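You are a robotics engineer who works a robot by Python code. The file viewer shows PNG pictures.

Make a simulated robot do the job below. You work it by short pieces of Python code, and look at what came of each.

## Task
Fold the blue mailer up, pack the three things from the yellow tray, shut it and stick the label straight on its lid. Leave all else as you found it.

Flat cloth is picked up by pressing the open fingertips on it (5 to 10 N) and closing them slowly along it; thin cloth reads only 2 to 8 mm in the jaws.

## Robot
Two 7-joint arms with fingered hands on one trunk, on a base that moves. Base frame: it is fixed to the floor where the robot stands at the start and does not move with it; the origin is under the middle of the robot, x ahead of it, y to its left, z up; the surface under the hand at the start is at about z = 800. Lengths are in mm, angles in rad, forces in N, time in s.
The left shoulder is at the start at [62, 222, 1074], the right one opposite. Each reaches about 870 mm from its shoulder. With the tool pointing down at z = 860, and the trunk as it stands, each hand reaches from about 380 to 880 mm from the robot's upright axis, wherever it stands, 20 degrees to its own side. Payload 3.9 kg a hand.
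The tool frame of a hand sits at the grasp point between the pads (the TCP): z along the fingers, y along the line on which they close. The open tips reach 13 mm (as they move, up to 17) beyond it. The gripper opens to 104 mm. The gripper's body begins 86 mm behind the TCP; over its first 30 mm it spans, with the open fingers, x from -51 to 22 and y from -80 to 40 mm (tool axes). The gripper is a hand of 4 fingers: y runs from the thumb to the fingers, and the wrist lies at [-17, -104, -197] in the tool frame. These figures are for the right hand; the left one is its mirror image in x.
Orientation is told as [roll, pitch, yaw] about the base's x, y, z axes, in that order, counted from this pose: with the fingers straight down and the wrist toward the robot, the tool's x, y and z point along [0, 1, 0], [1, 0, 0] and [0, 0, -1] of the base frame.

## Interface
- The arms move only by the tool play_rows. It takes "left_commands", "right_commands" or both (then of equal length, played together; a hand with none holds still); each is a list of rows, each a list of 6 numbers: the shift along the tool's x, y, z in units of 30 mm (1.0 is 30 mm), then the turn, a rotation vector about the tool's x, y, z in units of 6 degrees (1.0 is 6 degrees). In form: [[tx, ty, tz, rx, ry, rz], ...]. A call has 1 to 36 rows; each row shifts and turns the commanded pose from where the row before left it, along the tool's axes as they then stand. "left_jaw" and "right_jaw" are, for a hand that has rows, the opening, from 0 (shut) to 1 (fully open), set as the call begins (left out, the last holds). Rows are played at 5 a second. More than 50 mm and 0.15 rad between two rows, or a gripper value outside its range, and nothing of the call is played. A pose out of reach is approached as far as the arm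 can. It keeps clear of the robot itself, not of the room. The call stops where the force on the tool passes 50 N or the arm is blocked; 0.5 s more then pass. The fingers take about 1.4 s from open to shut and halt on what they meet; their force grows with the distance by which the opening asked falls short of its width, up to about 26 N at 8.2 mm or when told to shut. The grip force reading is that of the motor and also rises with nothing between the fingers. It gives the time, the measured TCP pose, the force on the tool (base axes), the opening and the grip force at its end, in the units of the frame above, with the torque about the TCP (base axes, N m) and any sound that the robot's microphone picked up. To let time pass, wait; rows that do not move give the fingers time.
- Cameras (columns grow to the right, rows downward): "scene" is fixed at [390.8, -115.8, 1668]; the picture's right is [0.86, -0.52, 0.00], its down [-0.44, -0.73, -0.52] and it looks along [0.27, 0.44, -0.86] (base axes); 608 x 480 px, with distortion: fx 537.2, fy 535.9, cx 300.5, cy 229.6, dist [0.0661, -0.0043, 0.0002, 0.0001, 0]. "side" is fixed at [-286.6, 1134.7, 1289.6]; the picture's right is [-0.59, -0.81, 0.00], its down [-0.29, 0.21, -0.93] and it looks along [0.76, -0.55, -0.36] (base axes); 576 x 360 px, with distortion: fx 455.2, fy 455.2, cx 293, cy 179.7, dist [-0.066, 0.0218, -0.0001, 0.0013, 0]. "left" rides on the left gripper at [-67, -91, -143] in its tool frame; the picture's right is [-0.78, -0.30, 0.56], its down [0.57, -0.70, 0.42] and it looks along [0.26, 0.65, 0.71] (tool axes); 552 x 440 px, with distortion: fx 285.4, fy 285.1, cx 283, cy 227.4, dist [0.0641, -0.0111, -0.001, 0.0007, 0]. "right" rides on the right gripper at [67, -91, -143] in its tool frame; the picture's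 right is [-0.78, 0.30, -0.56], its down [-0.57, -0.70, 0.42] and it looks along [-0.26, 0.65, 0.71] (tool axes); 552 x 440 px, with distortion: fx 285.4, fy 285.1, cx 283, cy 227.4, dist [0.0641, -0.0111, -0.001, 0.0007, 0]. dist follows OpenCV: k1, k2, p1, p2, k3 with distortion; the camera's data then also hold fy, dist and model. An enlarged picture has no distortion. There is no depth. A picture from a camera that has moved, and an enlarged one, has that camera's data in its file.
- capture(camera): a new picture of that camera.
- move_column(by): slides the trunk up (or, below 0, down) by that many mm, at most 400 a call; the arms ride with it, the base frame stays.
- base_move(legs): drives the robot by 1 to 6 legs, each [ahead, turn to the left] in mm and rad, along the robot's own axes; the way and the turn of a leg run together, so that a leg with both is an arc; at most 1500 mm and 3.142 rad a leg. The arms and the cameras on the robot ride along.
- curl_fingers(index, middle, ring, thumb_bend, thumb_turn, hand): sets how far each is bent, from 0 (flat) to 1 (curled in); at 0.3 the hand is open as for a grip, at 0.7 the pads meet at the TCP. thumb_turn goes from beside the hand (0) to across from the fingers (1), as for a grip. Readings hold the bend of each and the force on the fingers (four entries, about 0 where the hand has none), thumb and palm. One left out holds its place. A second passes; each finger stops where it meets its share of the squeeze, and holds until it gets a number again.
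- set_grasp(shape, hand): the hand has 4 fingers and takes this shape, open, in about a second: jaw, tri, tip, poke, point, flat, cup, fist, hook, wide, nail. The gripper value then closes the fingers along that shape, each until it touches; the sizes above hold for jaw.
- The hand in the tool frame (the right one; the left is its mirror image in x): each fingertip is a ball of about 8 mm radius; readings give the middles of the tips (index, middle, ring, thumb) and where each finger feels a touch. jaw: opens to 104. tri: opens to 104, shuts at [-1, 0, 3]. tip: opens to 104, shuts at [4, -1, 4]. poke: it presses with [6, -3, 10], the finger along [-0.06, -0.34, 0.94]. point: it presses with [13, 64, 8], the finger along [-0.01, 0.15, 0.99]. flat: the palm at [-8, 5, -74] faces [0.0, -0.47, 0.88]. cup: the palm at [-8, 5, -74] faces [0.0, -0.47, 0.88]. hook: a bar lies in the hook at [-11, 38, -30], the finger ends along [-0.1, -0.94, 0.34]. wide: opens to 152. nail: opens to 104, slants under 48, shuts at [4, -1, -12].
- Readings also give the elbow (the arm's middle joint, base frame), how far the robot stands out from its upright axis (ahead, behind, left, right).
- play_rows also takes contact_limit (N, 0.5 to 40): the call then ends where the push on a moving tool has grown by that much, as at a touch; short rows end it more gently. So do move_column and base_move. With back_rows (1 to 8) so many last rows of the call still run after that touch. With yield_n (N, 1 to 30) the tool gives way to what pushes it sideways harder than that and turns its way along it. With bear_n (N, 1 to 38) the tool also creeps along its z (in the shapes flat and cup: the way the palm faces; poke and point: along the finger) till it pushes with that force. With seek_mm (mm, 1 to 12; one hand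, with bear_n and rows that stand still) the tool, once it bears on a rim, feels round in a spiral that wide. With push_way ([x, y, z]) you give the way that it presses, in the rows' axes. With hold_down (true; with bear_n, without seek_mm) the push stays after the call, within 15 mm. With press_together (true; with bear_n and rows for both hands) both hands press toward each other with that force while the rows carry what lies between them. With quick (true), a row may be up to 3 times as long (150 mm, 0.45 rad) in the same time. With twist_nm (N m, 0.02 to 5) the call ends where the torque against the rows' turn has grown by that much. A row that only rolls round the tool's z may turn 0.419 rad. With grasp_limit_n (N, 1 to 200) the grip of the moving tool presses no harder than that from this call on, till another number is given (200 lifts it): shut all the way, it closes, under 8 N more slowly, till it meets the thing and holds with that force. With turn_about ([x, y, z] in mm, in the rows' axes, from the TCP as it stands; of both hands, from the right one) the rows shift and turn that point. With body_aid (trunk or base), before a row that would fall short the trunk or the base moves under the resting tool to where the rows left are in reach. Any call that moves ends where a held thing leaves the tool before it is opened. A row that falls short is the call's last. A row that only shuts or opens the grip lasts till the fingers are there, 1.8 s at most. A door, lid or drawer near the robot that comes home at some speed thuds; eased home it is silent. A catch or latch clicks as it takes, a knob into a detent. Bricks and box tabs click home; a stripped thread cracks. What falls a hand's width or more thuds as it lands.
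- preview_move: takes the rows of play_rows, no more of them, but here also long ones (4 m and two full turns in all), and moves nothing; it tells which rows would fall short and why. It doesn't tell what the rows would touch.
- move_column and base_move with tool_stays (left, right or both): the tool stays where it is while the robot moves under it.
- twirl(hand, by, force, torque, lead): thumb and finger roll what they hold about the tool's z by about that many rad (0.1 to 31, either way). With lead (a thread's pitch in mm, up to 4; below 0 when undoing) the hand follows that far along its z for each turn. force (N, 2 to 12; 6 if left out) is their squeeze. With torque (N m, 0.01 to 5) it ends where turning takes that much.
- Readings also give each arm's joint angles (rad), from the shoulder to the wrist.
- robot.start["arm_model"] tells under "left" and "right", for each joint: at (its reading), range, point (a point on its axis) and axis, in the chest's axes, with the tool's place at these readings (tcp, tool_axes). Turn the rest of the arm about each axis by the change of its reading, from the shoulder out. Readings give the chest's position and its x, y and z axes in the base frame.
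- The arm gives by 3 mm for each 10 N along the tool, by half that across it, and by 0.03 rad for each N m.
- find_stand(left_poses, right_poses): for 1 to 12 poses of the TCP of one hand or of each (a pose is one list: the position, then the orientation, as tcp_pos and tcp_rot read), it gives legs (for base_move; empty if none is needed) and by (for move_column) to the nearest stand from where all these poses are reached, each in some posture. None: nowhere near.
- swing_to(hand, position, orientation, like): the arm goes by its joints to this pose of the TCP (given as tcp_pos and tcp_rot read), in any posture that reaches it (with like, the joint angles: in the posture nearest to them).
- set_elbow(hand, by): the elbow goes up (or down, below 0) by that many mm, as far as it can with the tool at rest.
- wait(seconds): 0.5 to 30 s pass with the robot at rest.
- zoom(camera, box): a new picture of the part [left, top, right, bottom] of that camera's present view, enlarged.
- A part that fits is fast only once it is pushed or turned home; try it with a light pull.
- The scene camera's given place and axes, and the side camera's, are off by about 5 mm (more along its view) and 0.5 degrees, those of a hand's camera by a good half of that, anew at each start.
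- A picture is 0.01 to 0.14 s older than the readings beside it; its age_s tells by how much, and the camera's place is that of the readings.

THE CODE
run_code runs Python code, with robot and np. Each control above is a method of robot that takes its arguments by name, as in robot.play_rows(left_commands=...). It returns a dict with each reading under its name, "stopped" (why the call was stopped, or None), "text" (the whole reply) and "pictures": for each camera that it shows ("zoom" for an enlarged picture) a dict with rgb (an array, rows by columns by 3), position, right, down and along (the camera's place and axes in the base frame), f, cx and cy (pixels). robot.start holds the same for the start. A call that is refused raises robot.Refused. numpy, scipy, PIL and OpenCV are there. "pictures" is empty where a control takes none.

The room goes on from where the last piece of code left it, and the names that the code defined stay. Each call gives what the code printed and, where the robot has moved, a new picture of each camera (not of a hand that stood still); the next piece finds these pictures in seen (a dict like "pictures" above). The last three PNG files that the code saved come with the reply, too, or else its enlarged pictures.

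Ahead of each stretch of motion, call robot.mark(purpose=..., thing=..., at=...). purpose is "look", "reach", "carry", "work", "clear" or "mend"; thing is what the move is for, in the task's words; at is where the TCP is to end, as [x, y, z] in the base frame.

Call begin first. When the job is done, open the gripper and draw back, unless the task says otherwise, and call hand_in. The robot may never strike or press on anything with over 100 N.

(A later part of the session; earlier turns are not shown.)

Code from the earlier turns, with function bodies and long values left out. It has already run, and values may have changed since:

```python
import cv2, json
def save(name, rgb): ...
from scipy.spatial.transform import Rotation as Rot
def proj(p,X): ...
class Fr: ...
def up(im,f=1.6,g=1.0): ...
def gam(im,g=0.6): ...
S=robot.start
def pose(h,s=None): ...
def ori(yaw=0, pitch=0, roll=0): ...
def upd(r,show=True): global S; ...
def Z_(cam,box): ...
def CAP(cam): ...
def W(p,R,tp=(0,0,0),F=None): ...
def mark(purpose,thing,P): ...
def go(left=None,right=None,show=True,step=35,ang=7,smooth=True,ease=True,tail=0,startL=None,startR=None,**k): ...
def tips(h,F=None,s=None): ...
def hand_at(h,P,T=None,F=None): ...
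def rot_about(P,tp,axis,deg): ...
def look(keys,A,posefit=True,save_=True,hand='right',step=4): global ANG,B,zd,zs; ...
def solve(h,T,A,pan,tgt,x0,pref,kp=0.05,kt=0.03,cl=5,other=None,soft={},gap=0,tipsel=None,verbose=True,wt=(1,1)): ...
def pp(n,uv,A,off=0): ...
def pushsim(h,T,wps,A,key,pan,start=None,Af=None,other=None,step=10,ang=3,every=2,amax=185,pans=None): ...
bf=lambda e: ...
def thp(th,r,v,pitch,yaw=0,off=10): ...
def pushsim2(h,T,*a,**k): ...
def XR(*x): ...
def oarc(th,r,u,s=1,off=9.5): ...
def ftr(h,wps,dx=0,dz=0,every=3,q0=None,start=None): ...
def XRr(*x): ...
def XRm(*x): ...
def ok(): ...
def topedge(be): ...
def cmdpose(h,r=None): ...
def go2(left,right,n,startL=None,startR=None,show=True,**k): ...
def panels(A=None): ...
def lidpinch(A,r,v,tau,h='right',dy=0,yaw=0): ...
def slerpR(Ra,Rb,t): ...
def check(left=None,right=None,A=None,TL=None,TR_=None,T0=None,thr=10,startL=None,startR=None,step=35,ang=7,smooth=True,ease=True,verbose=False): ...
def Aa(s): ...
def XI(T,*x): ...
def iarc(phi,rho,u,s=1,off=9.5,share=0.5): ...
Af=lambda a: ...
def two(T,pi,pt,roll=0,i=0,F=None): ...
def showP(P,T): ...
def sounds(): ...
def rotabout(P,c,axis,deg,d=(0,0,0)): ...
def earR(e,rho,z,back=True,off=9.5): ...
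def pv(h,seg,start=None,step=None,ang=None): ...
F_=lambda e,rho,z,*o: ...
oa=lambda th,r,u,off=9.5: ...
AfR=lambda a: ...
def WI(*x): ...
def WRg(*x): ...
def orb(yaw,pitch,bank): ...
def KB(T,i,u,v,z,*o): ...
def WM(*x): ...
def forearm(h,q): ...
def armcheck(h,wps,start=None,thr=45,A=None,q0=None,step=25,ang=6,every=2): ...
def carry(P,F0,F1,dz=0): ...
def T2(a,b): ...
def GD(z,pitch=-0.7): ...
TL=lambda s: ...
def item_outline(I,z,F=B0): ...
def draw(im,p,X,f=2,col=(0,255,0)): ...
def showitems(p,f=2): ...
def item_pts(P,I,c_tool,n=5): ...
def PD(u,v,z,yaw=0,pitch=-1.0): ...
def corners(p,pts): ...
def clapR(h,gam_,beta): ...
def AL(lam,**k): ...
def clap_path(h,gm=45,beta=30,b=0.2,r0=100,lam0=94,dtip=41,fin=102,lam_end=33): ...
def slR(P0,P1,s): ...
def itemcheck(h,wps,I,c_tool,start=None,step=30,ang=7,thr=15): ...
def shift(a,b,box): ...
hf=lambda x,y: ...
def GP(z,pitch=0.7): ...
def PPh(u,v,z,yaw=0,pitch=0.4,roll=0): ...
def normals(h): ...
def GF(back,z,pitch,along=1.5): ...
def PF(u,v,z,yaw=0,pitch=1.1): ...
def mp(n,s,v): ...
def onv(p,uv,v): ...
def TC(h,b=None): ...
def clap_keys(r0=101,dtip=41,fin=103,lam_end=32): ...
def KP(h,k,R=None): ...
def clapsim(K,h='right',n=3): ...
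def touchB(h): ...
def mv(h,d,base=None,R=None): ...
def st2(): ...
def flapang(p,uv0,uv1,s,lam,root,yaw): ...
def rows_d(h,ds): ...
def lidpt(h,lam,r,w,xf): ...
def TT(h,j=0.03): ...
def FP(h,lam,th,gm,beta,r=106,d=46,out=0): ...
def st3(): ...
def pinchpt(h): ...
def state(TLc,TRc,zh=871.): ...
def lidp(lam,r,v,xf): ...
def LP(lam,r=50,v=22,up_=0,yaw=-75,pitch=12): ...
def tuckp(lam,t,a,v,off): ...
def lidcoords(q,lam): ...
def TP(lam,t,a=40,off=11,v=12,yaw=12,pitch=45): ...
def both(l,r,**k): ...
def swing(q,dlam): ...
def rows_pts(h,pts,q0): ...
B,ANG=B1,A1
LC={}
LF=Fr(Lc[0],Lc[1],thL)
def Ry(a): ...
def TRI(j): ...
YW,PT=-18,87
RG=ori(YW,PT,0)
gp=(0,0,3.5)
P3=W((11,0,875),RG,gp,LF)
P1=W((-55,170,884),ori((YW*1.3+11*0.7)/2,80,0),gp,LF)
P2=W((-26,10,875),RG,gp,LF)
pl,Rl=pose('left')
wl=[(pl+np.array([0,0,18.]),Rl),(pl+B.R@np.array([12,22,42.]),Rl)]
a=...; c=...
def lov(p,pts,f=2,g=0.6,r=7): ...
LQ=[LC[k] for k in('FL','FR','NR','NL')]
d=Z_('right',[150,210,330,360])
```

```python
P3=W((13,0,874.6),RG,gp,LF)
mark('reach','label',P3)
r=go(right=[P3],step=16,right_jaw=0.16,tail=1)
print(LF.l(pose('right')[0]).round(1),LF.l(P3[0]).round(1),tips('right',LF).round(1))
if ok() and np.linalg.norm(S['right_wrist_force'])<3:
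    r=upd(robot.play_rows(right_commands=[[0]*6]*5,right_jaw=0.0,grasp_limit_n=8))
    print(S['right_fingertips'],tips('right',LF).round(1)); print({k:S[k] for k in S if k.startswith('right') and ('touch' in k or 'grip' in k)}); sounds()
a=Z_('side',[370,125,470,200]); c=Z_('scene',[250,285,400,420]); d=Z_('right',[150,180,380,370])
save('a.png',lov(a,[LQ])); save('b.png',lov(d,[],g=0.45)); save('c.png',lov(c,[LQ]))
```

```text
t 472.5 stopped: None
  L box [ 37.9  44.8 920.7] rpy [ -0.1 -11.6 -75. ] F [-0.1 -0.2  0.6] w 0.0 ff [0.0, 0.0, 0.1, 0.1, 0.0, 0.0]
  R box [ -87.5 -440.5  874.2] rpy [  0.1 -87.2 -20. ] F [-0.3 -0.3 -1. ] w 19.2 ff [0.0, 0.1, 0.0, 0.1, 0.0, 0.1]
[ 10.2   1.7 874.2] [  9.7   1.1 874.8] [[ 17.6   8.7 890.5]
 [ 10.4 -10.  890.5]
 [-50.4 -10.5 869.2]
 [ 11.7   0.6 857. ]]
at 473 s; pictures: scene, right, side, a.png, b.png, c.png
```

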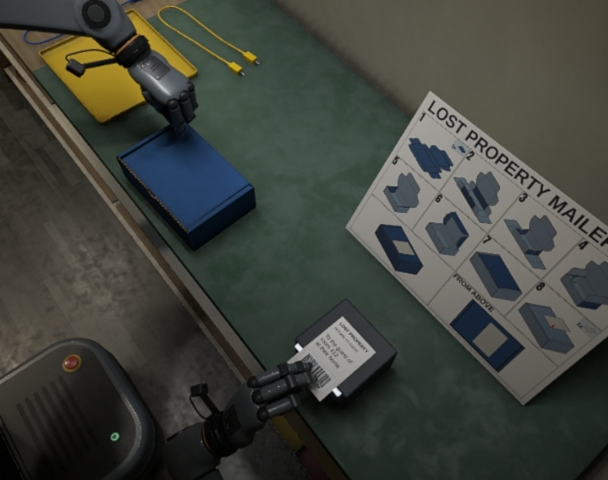

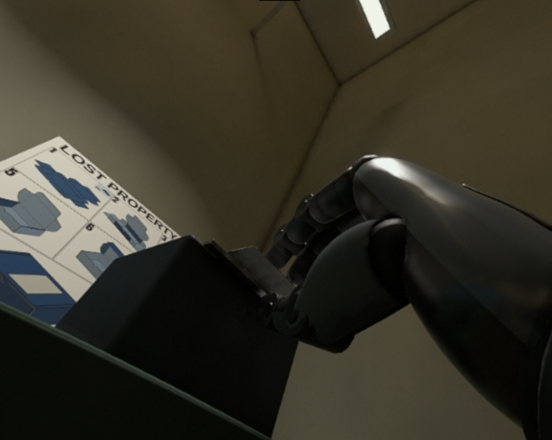

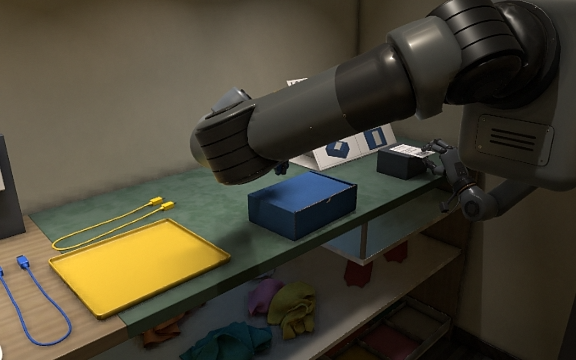

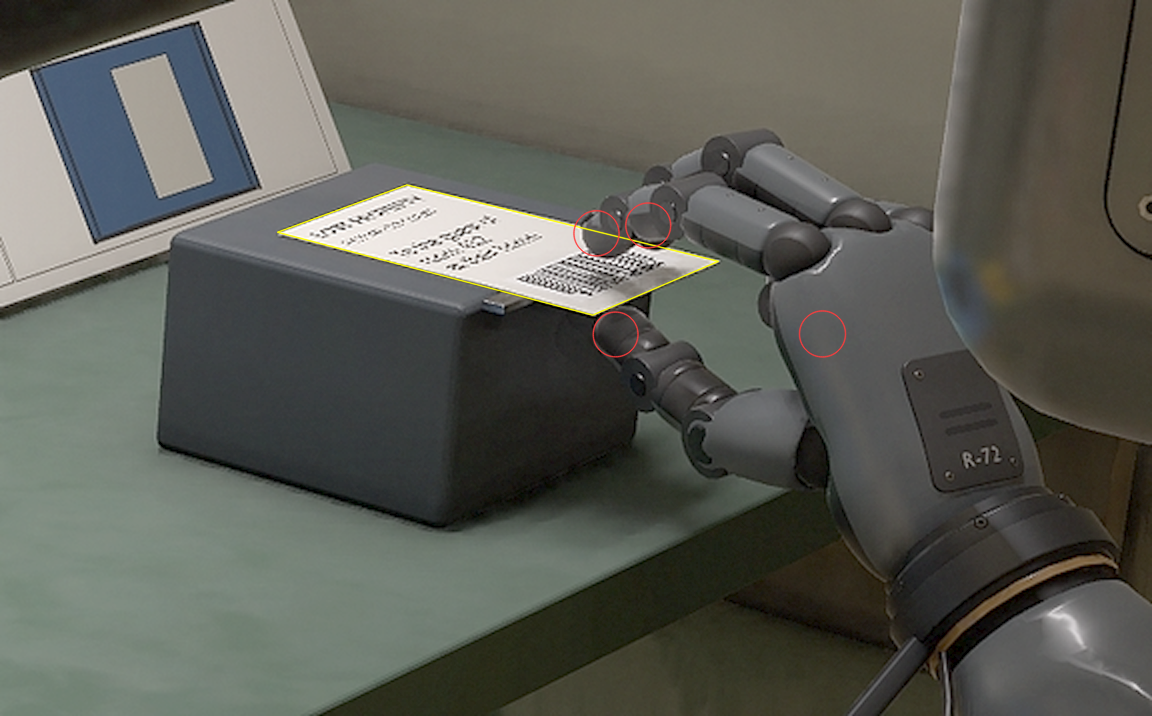

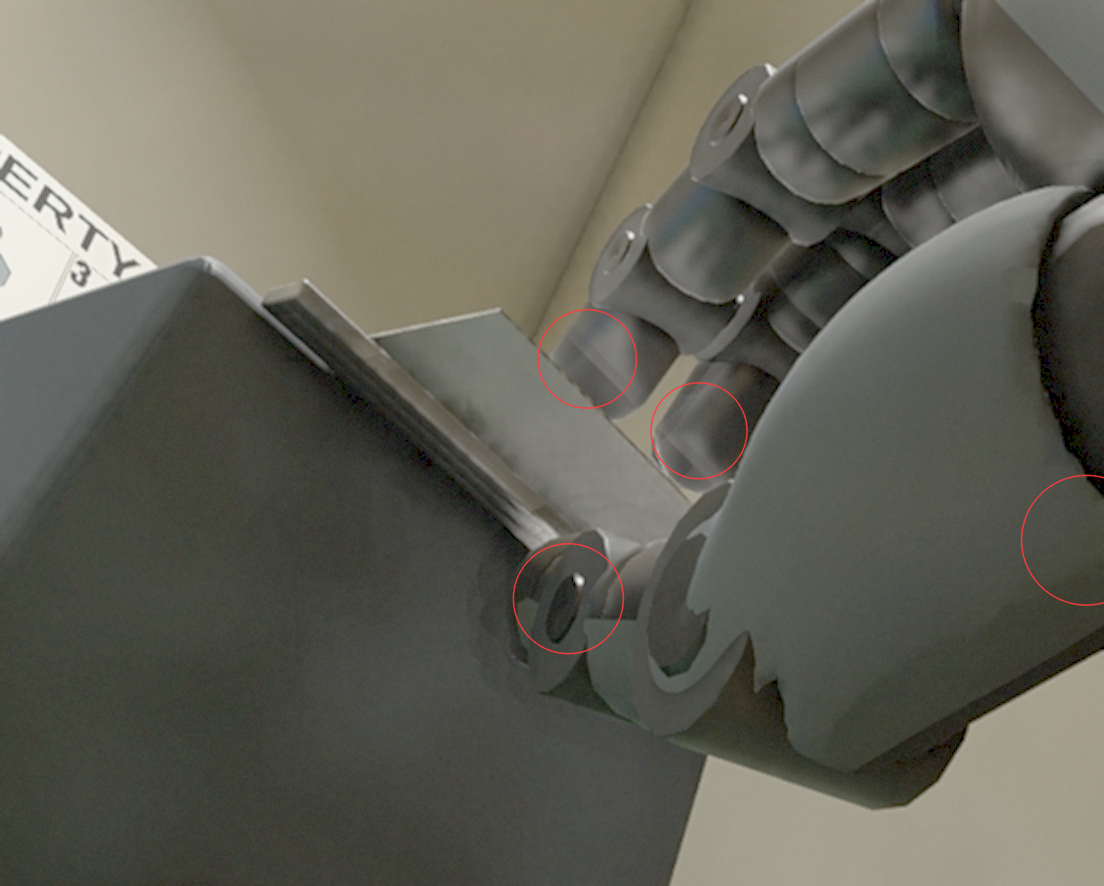

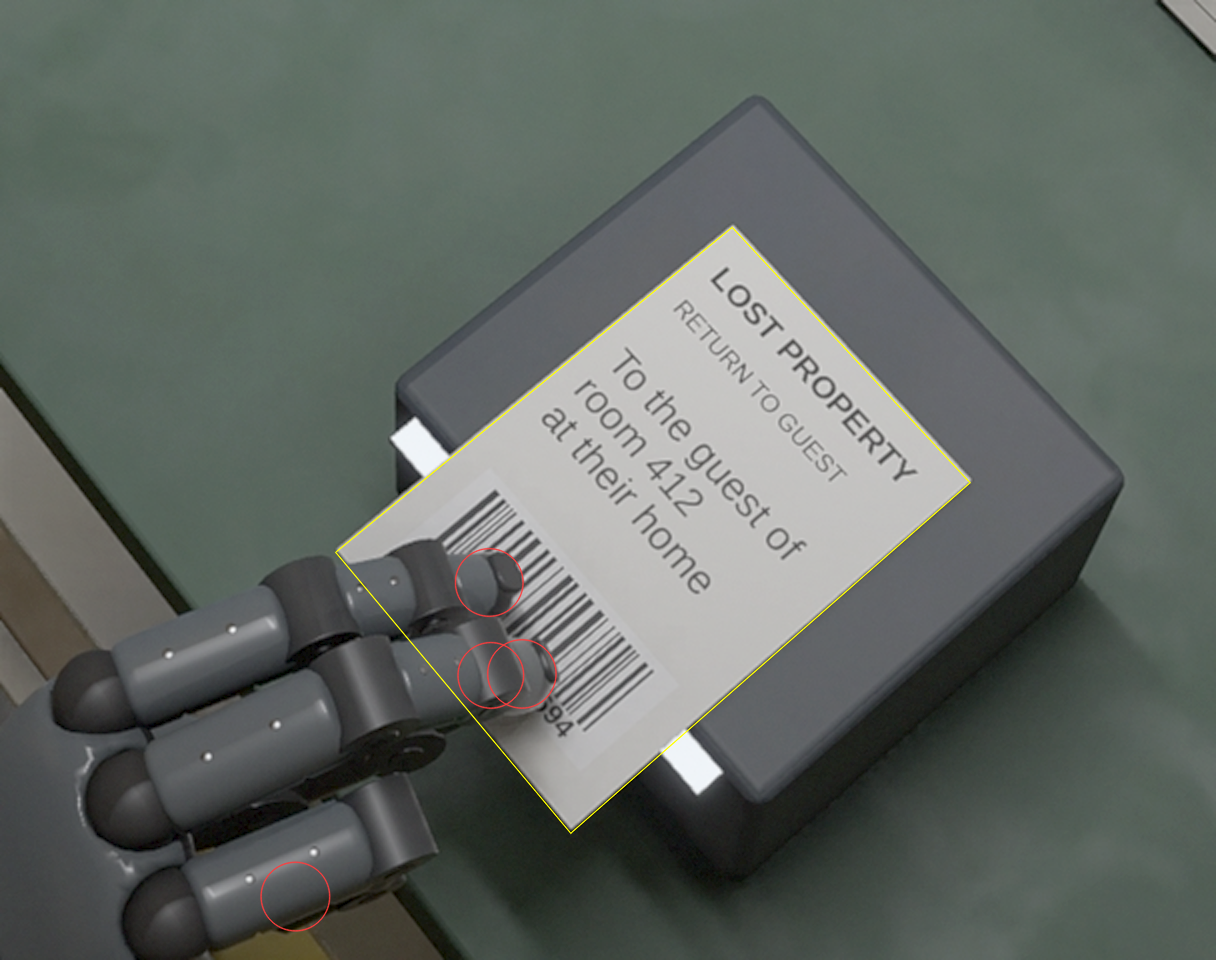

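```python
r=upd(robot.play_rows(right_commands=[[0]*6]*5,right_jaw=0.0,grasp_limit_n=8))
print(S['right_fingertips'],tips('right',LF).round(1)); print({k:S[k] for k in S if k.startswith('right') and ('touch' in k or 'grip' in k)}); sounds()
a=Z_('side',[370,125,470,200]); c=Z_('scene',[250,285,400,420]); d=Z_('right',[150,180,380,370])
save('a.png',lov(a,[LQ])); save('b.png',lov(d,[],g=0.45)); save('c.png',lov(c,[LQ]))
```

```text
t 474.7 stopped: None
  L box [ 37.9  44.9 920.6] rpy [ -0.1 -11.6 -75. ] F [-0.4  0.3 -0.2] w 0.0 ff [0.1, 0.1, 0.0, 0.0, 0.0, 0.0]
  R box [ -87.1 -440.5  874.4] rpy [ -0.2 -87.2 -19.4] F [ 0.7 -0.4  1.3] w 0.0 ff [3.7, 3.4, 0.0, 0.1, 5.3, 0.0]
[[7.8, 5.9, 4.3], [-11.0, 5.0, 3.4], [-30.4, -5.8, -62.7], [0.0, -7.6, 2.8]] [[ 17.4   7.8 880.1]
 [ 10.8  -9.8 879.2]
 [-58.5  -7.9 871.7]
 [ 13.    1.  866.7]]
{'right_grip_width': 0.0, 'right_touch': [[7.2, -0.4, 4.4], [-11.8, -0.5, 3.1], None, [0.4, -0.6, 1.5]]}
at 475 s; pictures: scene, right, side, a.png, b.png, c.png
```

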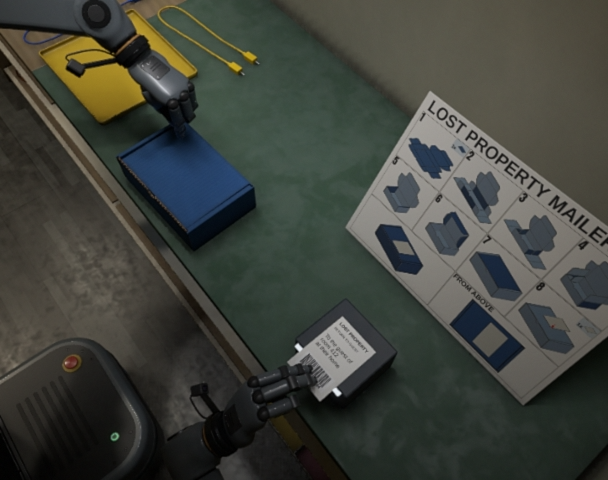

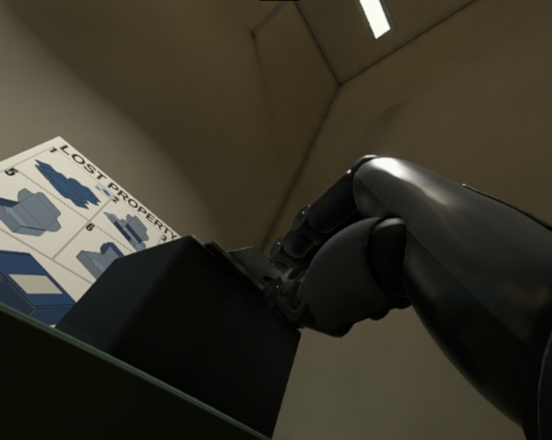

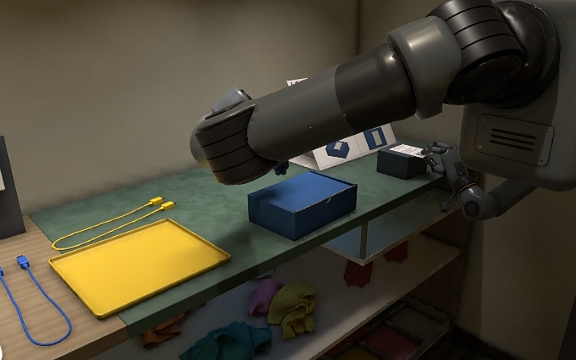

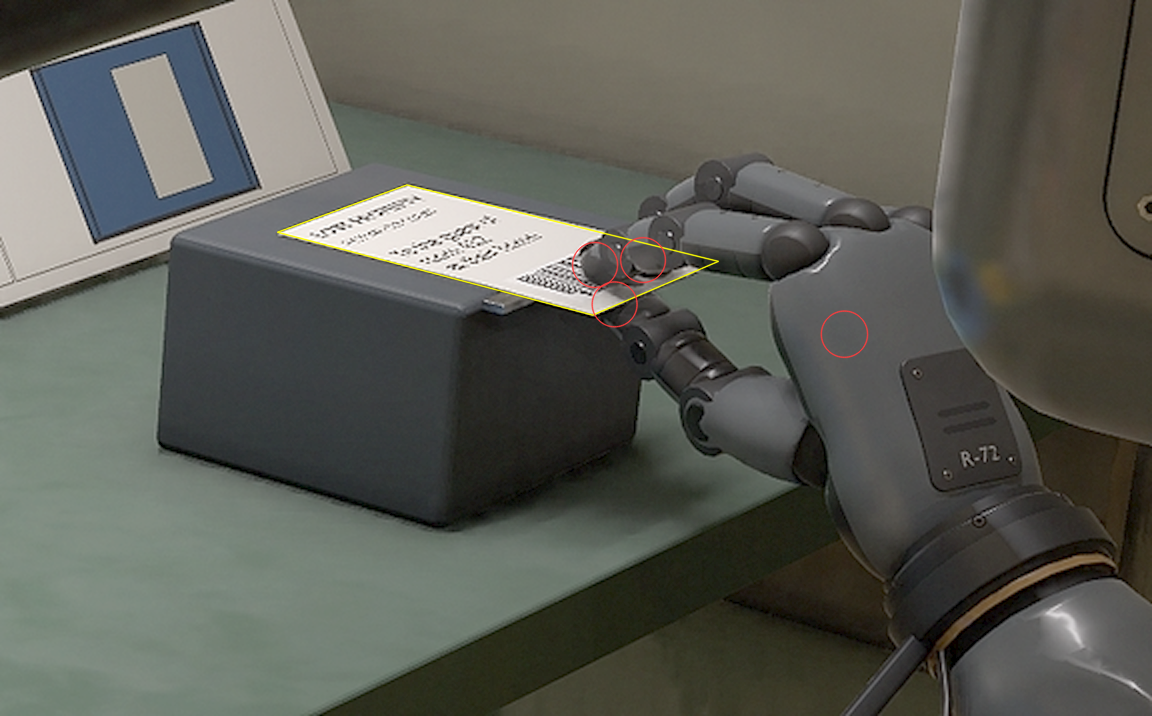

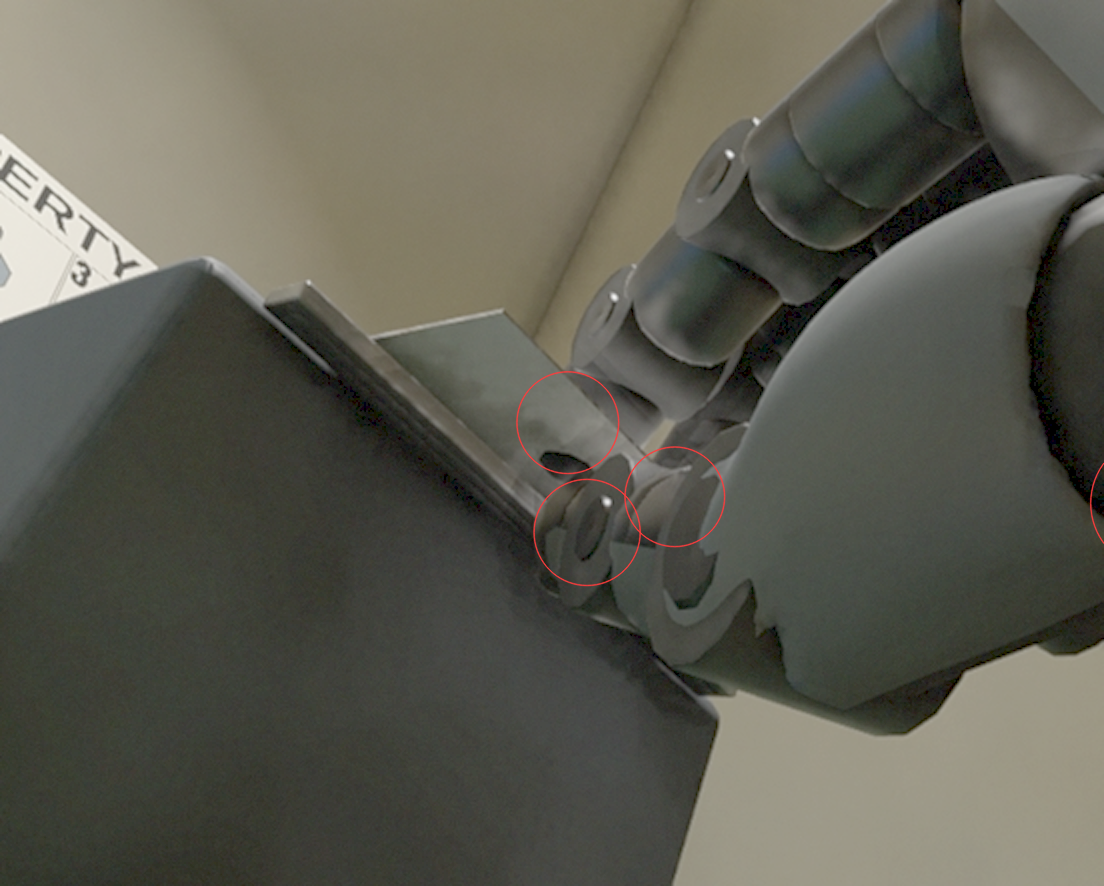

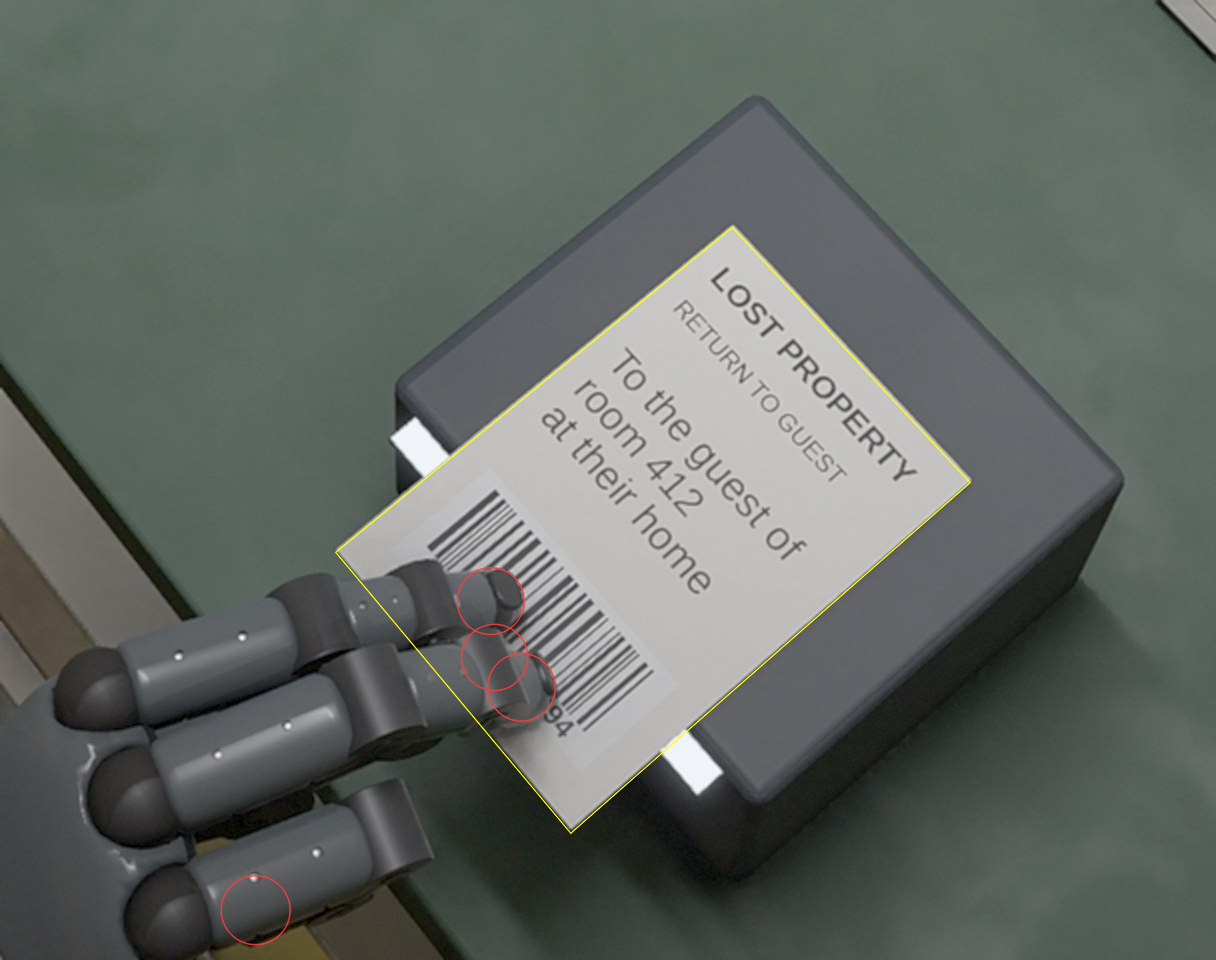

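```python
PG=pose('right')
def rot_about(P,c,axis,deg):
    Q=Rot.from_rotvec(np.array(axis)*np.radians(deg)).as_matrix(); return c+Q@(P[0]-c),Q@P[1]
cF=LF.w([113,0,875.5]); axL=LF.R[:,1]
wr=[rot_about(PG,cF,axL,a_) for a_ in (4,8,12)]
print(LF.l(wr[-1][0]).round(1))
mark('carry','label',wr[-1])
r=go(right=wr,step=5,ang=2.5,contact_limit=6)
print(S['right_fingertips'],S.get('right_touch'),LF.l(pose('right')[0]).round(1)); sounds()
a=Z_('side',[370,125,470,200]); c=Z_('scene',[250,285,400,420]); d=Z_('right',[100,180,380,400])
save('a.png',lov(a,[LQ])); save('b.png',lov(d,[],g=0.45)); save('c.png',lov(c,[LQ]))
```

```text
[ 12.7   1.8 895.7]
t 476.3 stopped: None
  L box [ 38.   44.5 920.5] rpy [ -0.1 -11.6 -75. ] F [-0.2  0.1  0.4] w 0.0 ff [0.0, 0.0, 0.0, 0.1, 0.0, 0.1]
  R box [ -86.9 -441.8  897.1] rpy [-14.5 -75.1  -5.6] F [-0.4 -0.2  0.3] w 0.0 ff [3.8, 2.9, 0.0, 0.1, 6.3, 0.0]
[[7.8, 5.9, 4.3], [-11.3, 5.2, 2.9], [-29.4, -5.2, -63.9], [0.0, -7.6, 2.8]] [[7.0, -0.3, 2.6], [-11.1, -1.2, 3.6], None, [-0.3, -1.5, 3.1]] [ 10.8   0.4 897.1]
at 476 s; pictures: scene, right, side, a.png, b.png, c.png
```

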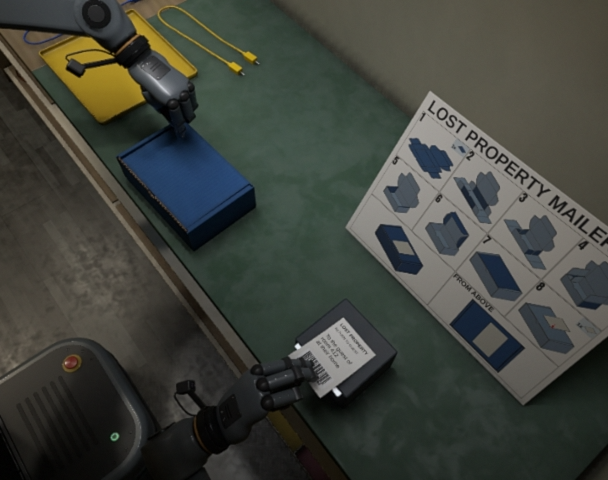

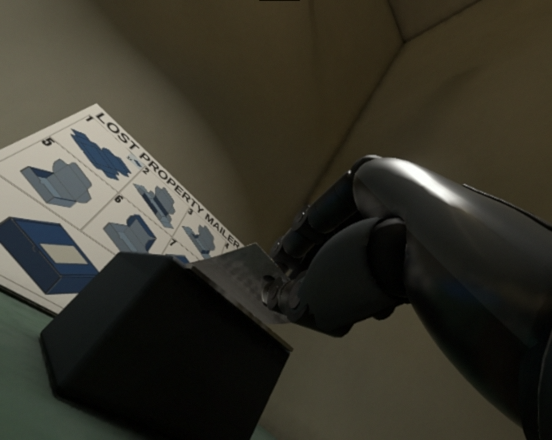

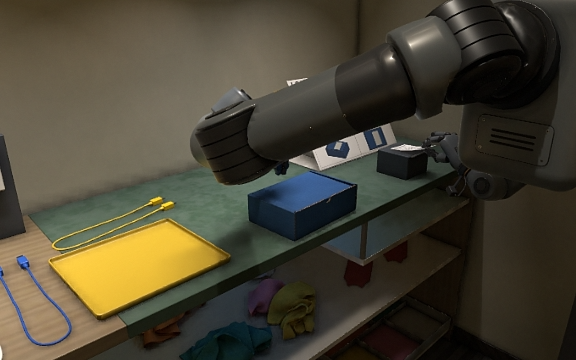

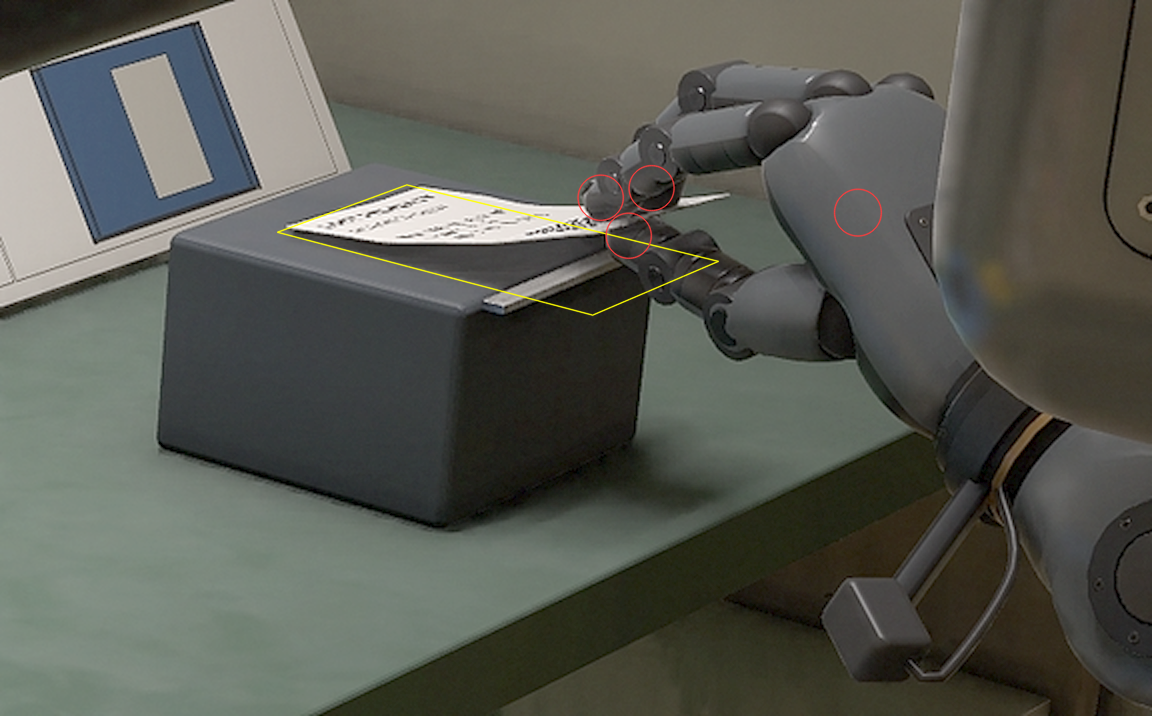

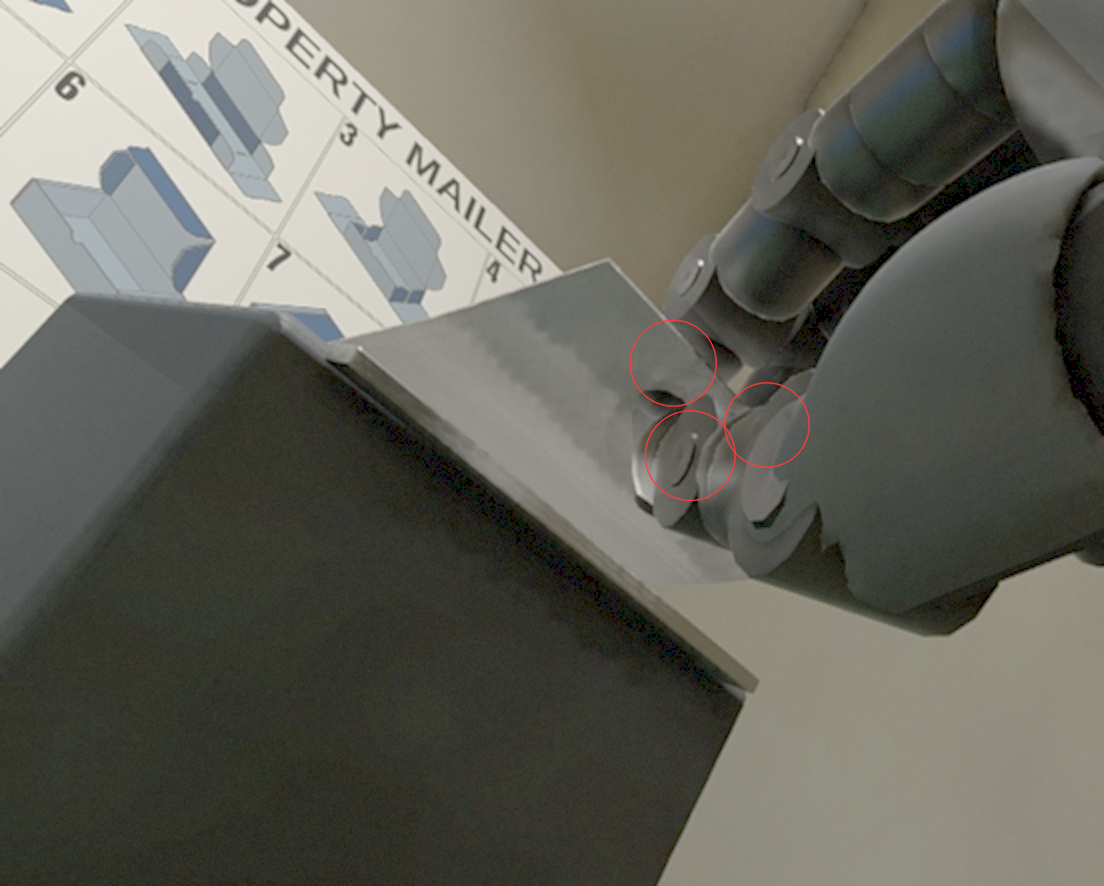

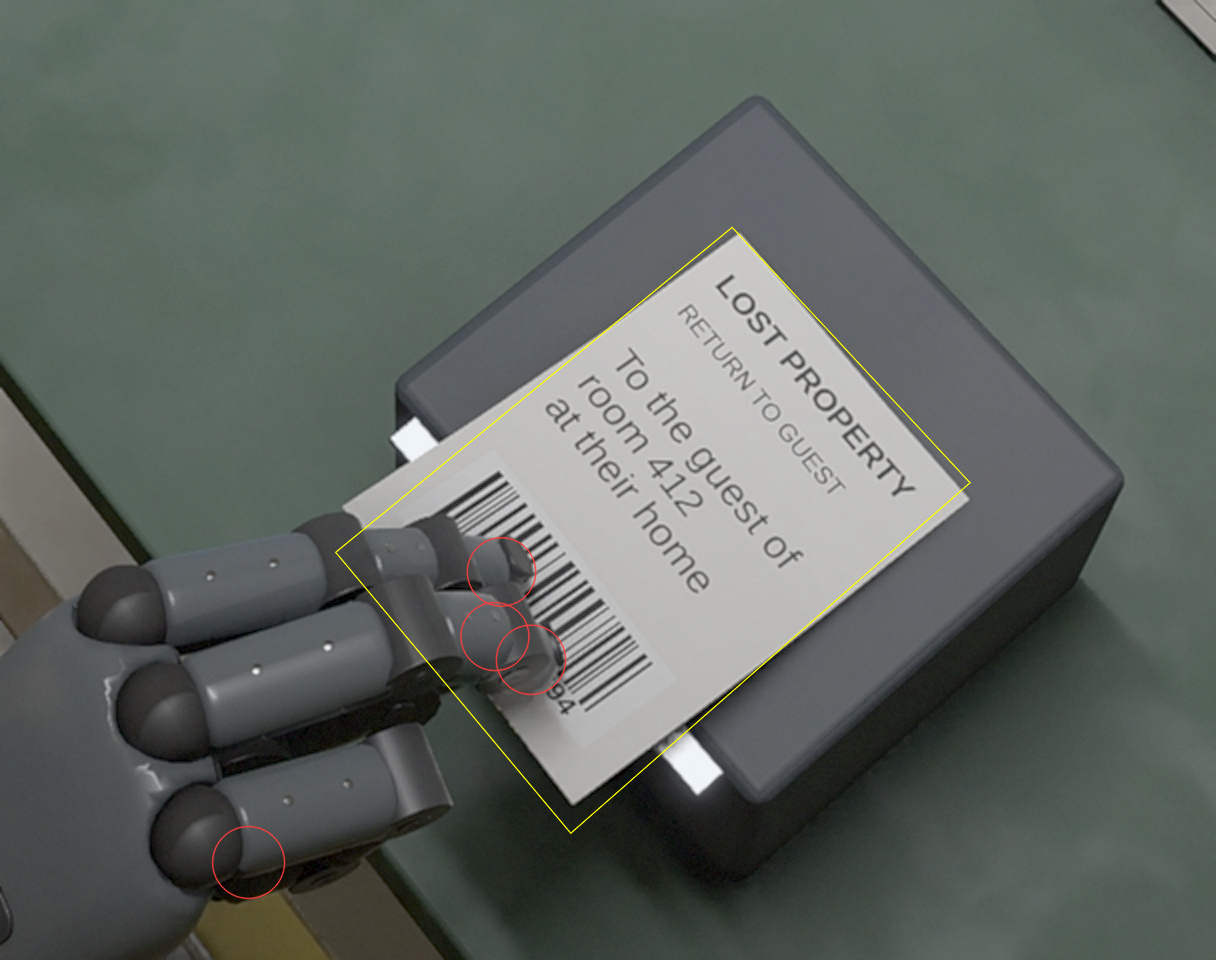

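```python
Pa=W((12,3,935),Ry(7)@RG,gp,LF); Pb=W((10,60,968),Ry(2)@RG,gp,LF); Pc=W((14,190,975),RG,gp,LF)
if pv('right',[Pa,Pb,Pc],step=25,ang=5):
    mark('carry','label',Pc)
    r=go(right=[Pa,Pb,Pc],step=24,ang=5,tail=1)
    print(S['right_fingertips'],S.get('right_touch'),LF.l(pose('right')[0]).round(1)); sounds()
    a=Z_('side',[330,90,470,200]); c=Z_('scene',[150,190,370,390]); d=CAP('left')
    save('a.png',lov(a,[])); save('b.png',lov(d,[],g=0.6)); save('c.png',lov(c,[]))
```

```text
10 every row is in reach
t 479.2 stopped: None
  L box [ 37.9  44.9 920.6] rpy [ -0.1 -11.6 -75. ] F [ 0.6  0.3 -0.3] w 0.0 ff [0.0, 0.0, 0.0, 0.0, 0.0, 0.1]
  R box [ -81.4 -252.2  974.5] rpy [  4.6 -87.1 -24.1] F [ 0.3 -0.4  0.7] w 0.0 ff [3.7, 2.9, 0.0, 0.0, 6.0, 0.1]
[[7.8, 5.9, 4.3], [-11.3, 5.2, 2.9], [-29.4, -5.2, -63.9], [0.0, -7.6, 2.8]] [[6.5, -0.5, 2.7], [-10.9, -0.8, 2.5], None, [-0.2, -1.5, 3.1]] [ 10.5 190.2 974.5]
at 479 s; pictures: scene, right, side, a.png, b.png, c.png
```

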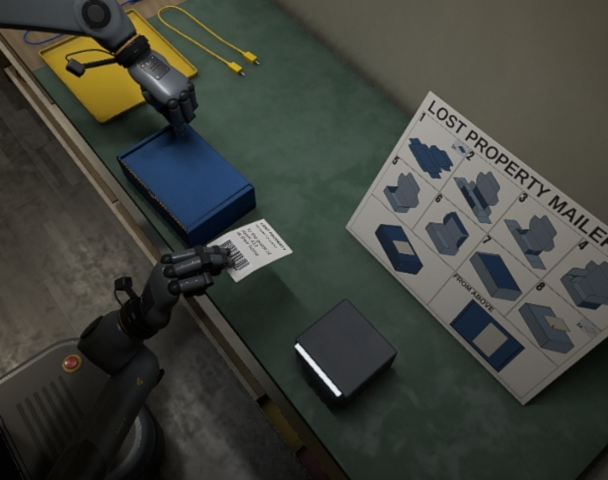

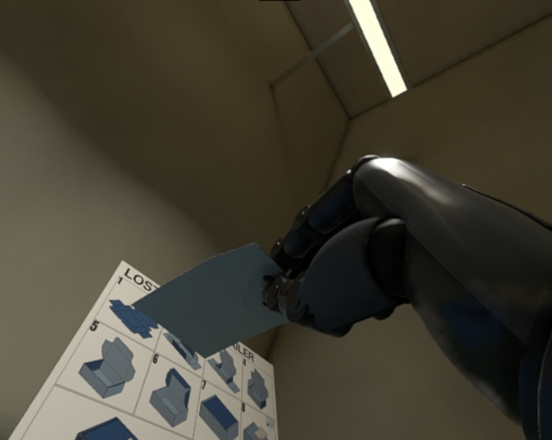

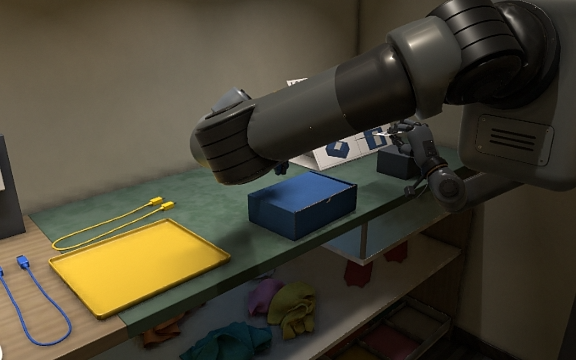

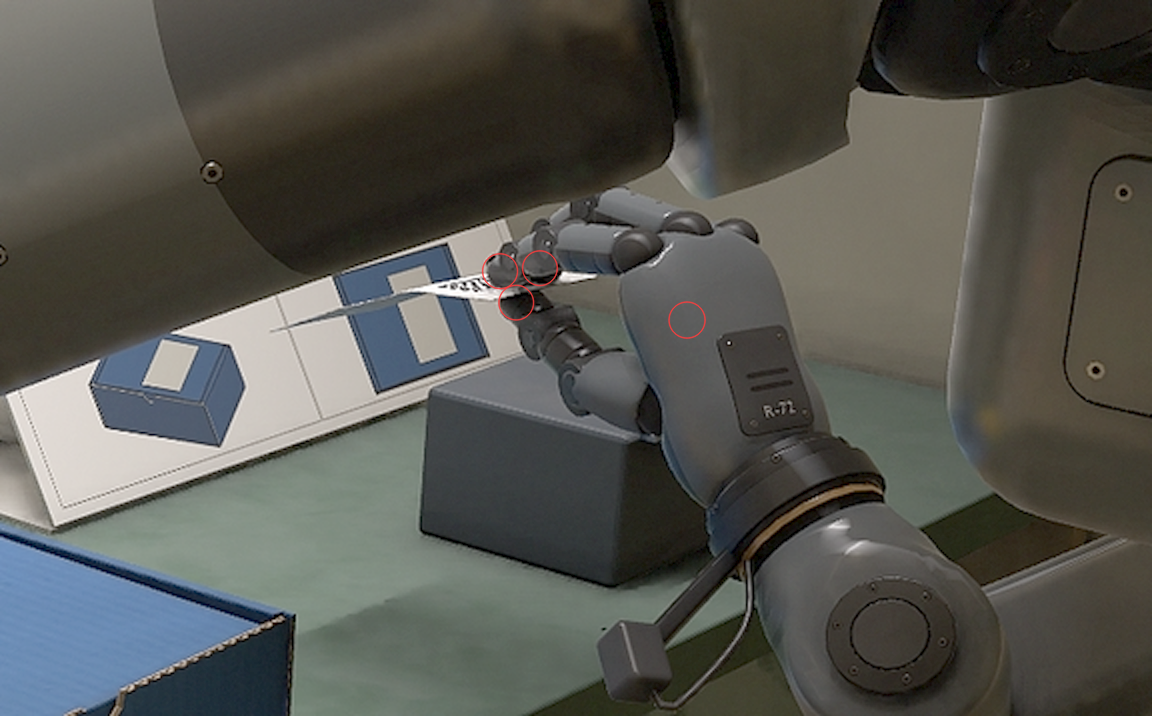

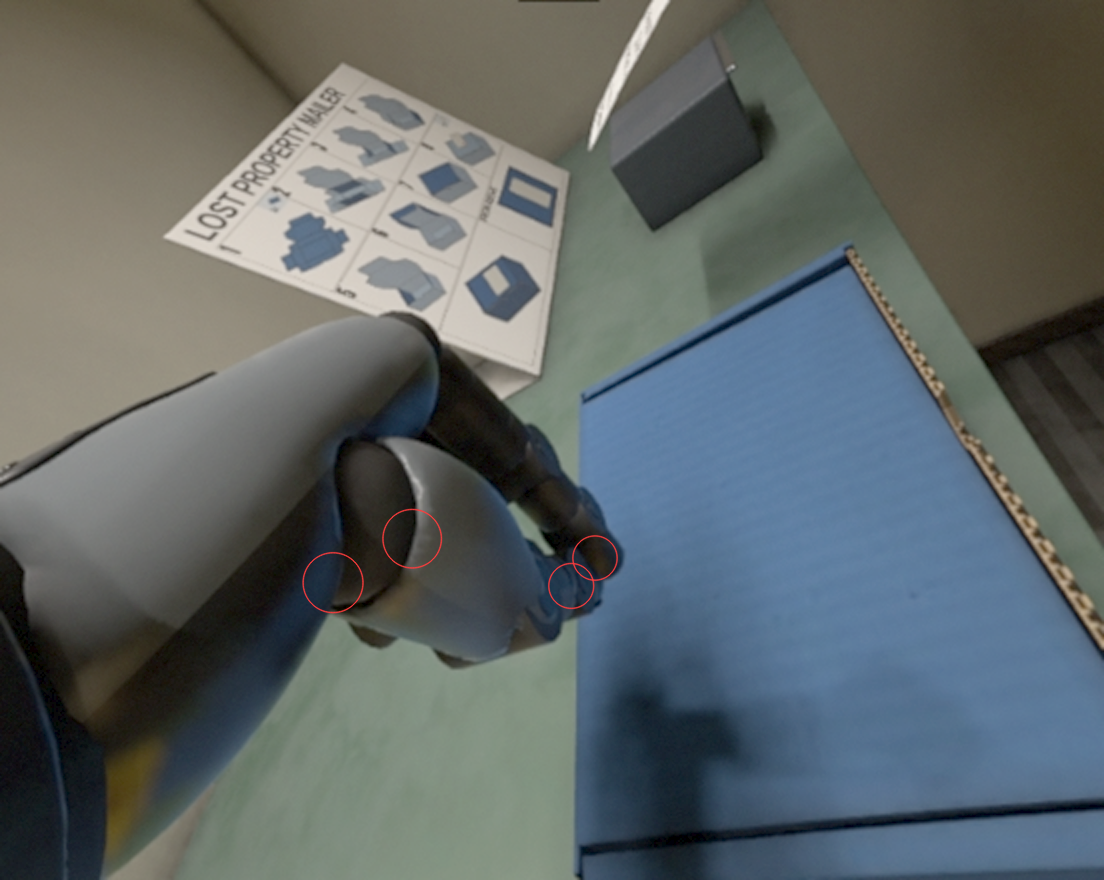

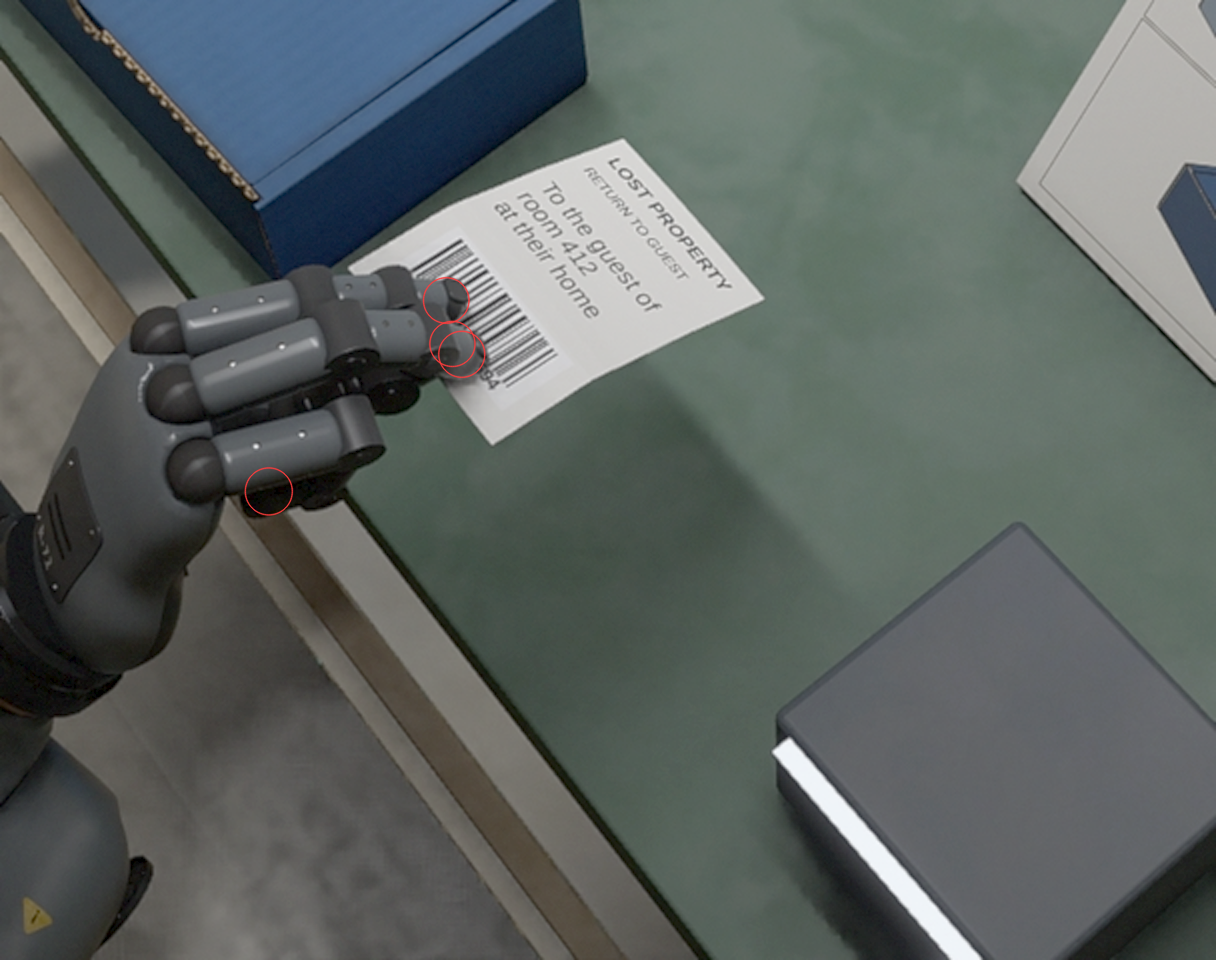

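```python
zS=Z_('scene',[200,205,310,295]); zR=Z_('right',[110,220,330,380]); zD=Z_('side',[355,115,425,160])
save('a.png',gam(up(zS['rgb'],2),0.7)); save('b.png',gam(up(zR['rgb'],2),0.5)); save('c.png',gam(up(zD['rgb'],2),0.7))
```

```text
at 479 s; pictures: a.png, b.png, c.png
```

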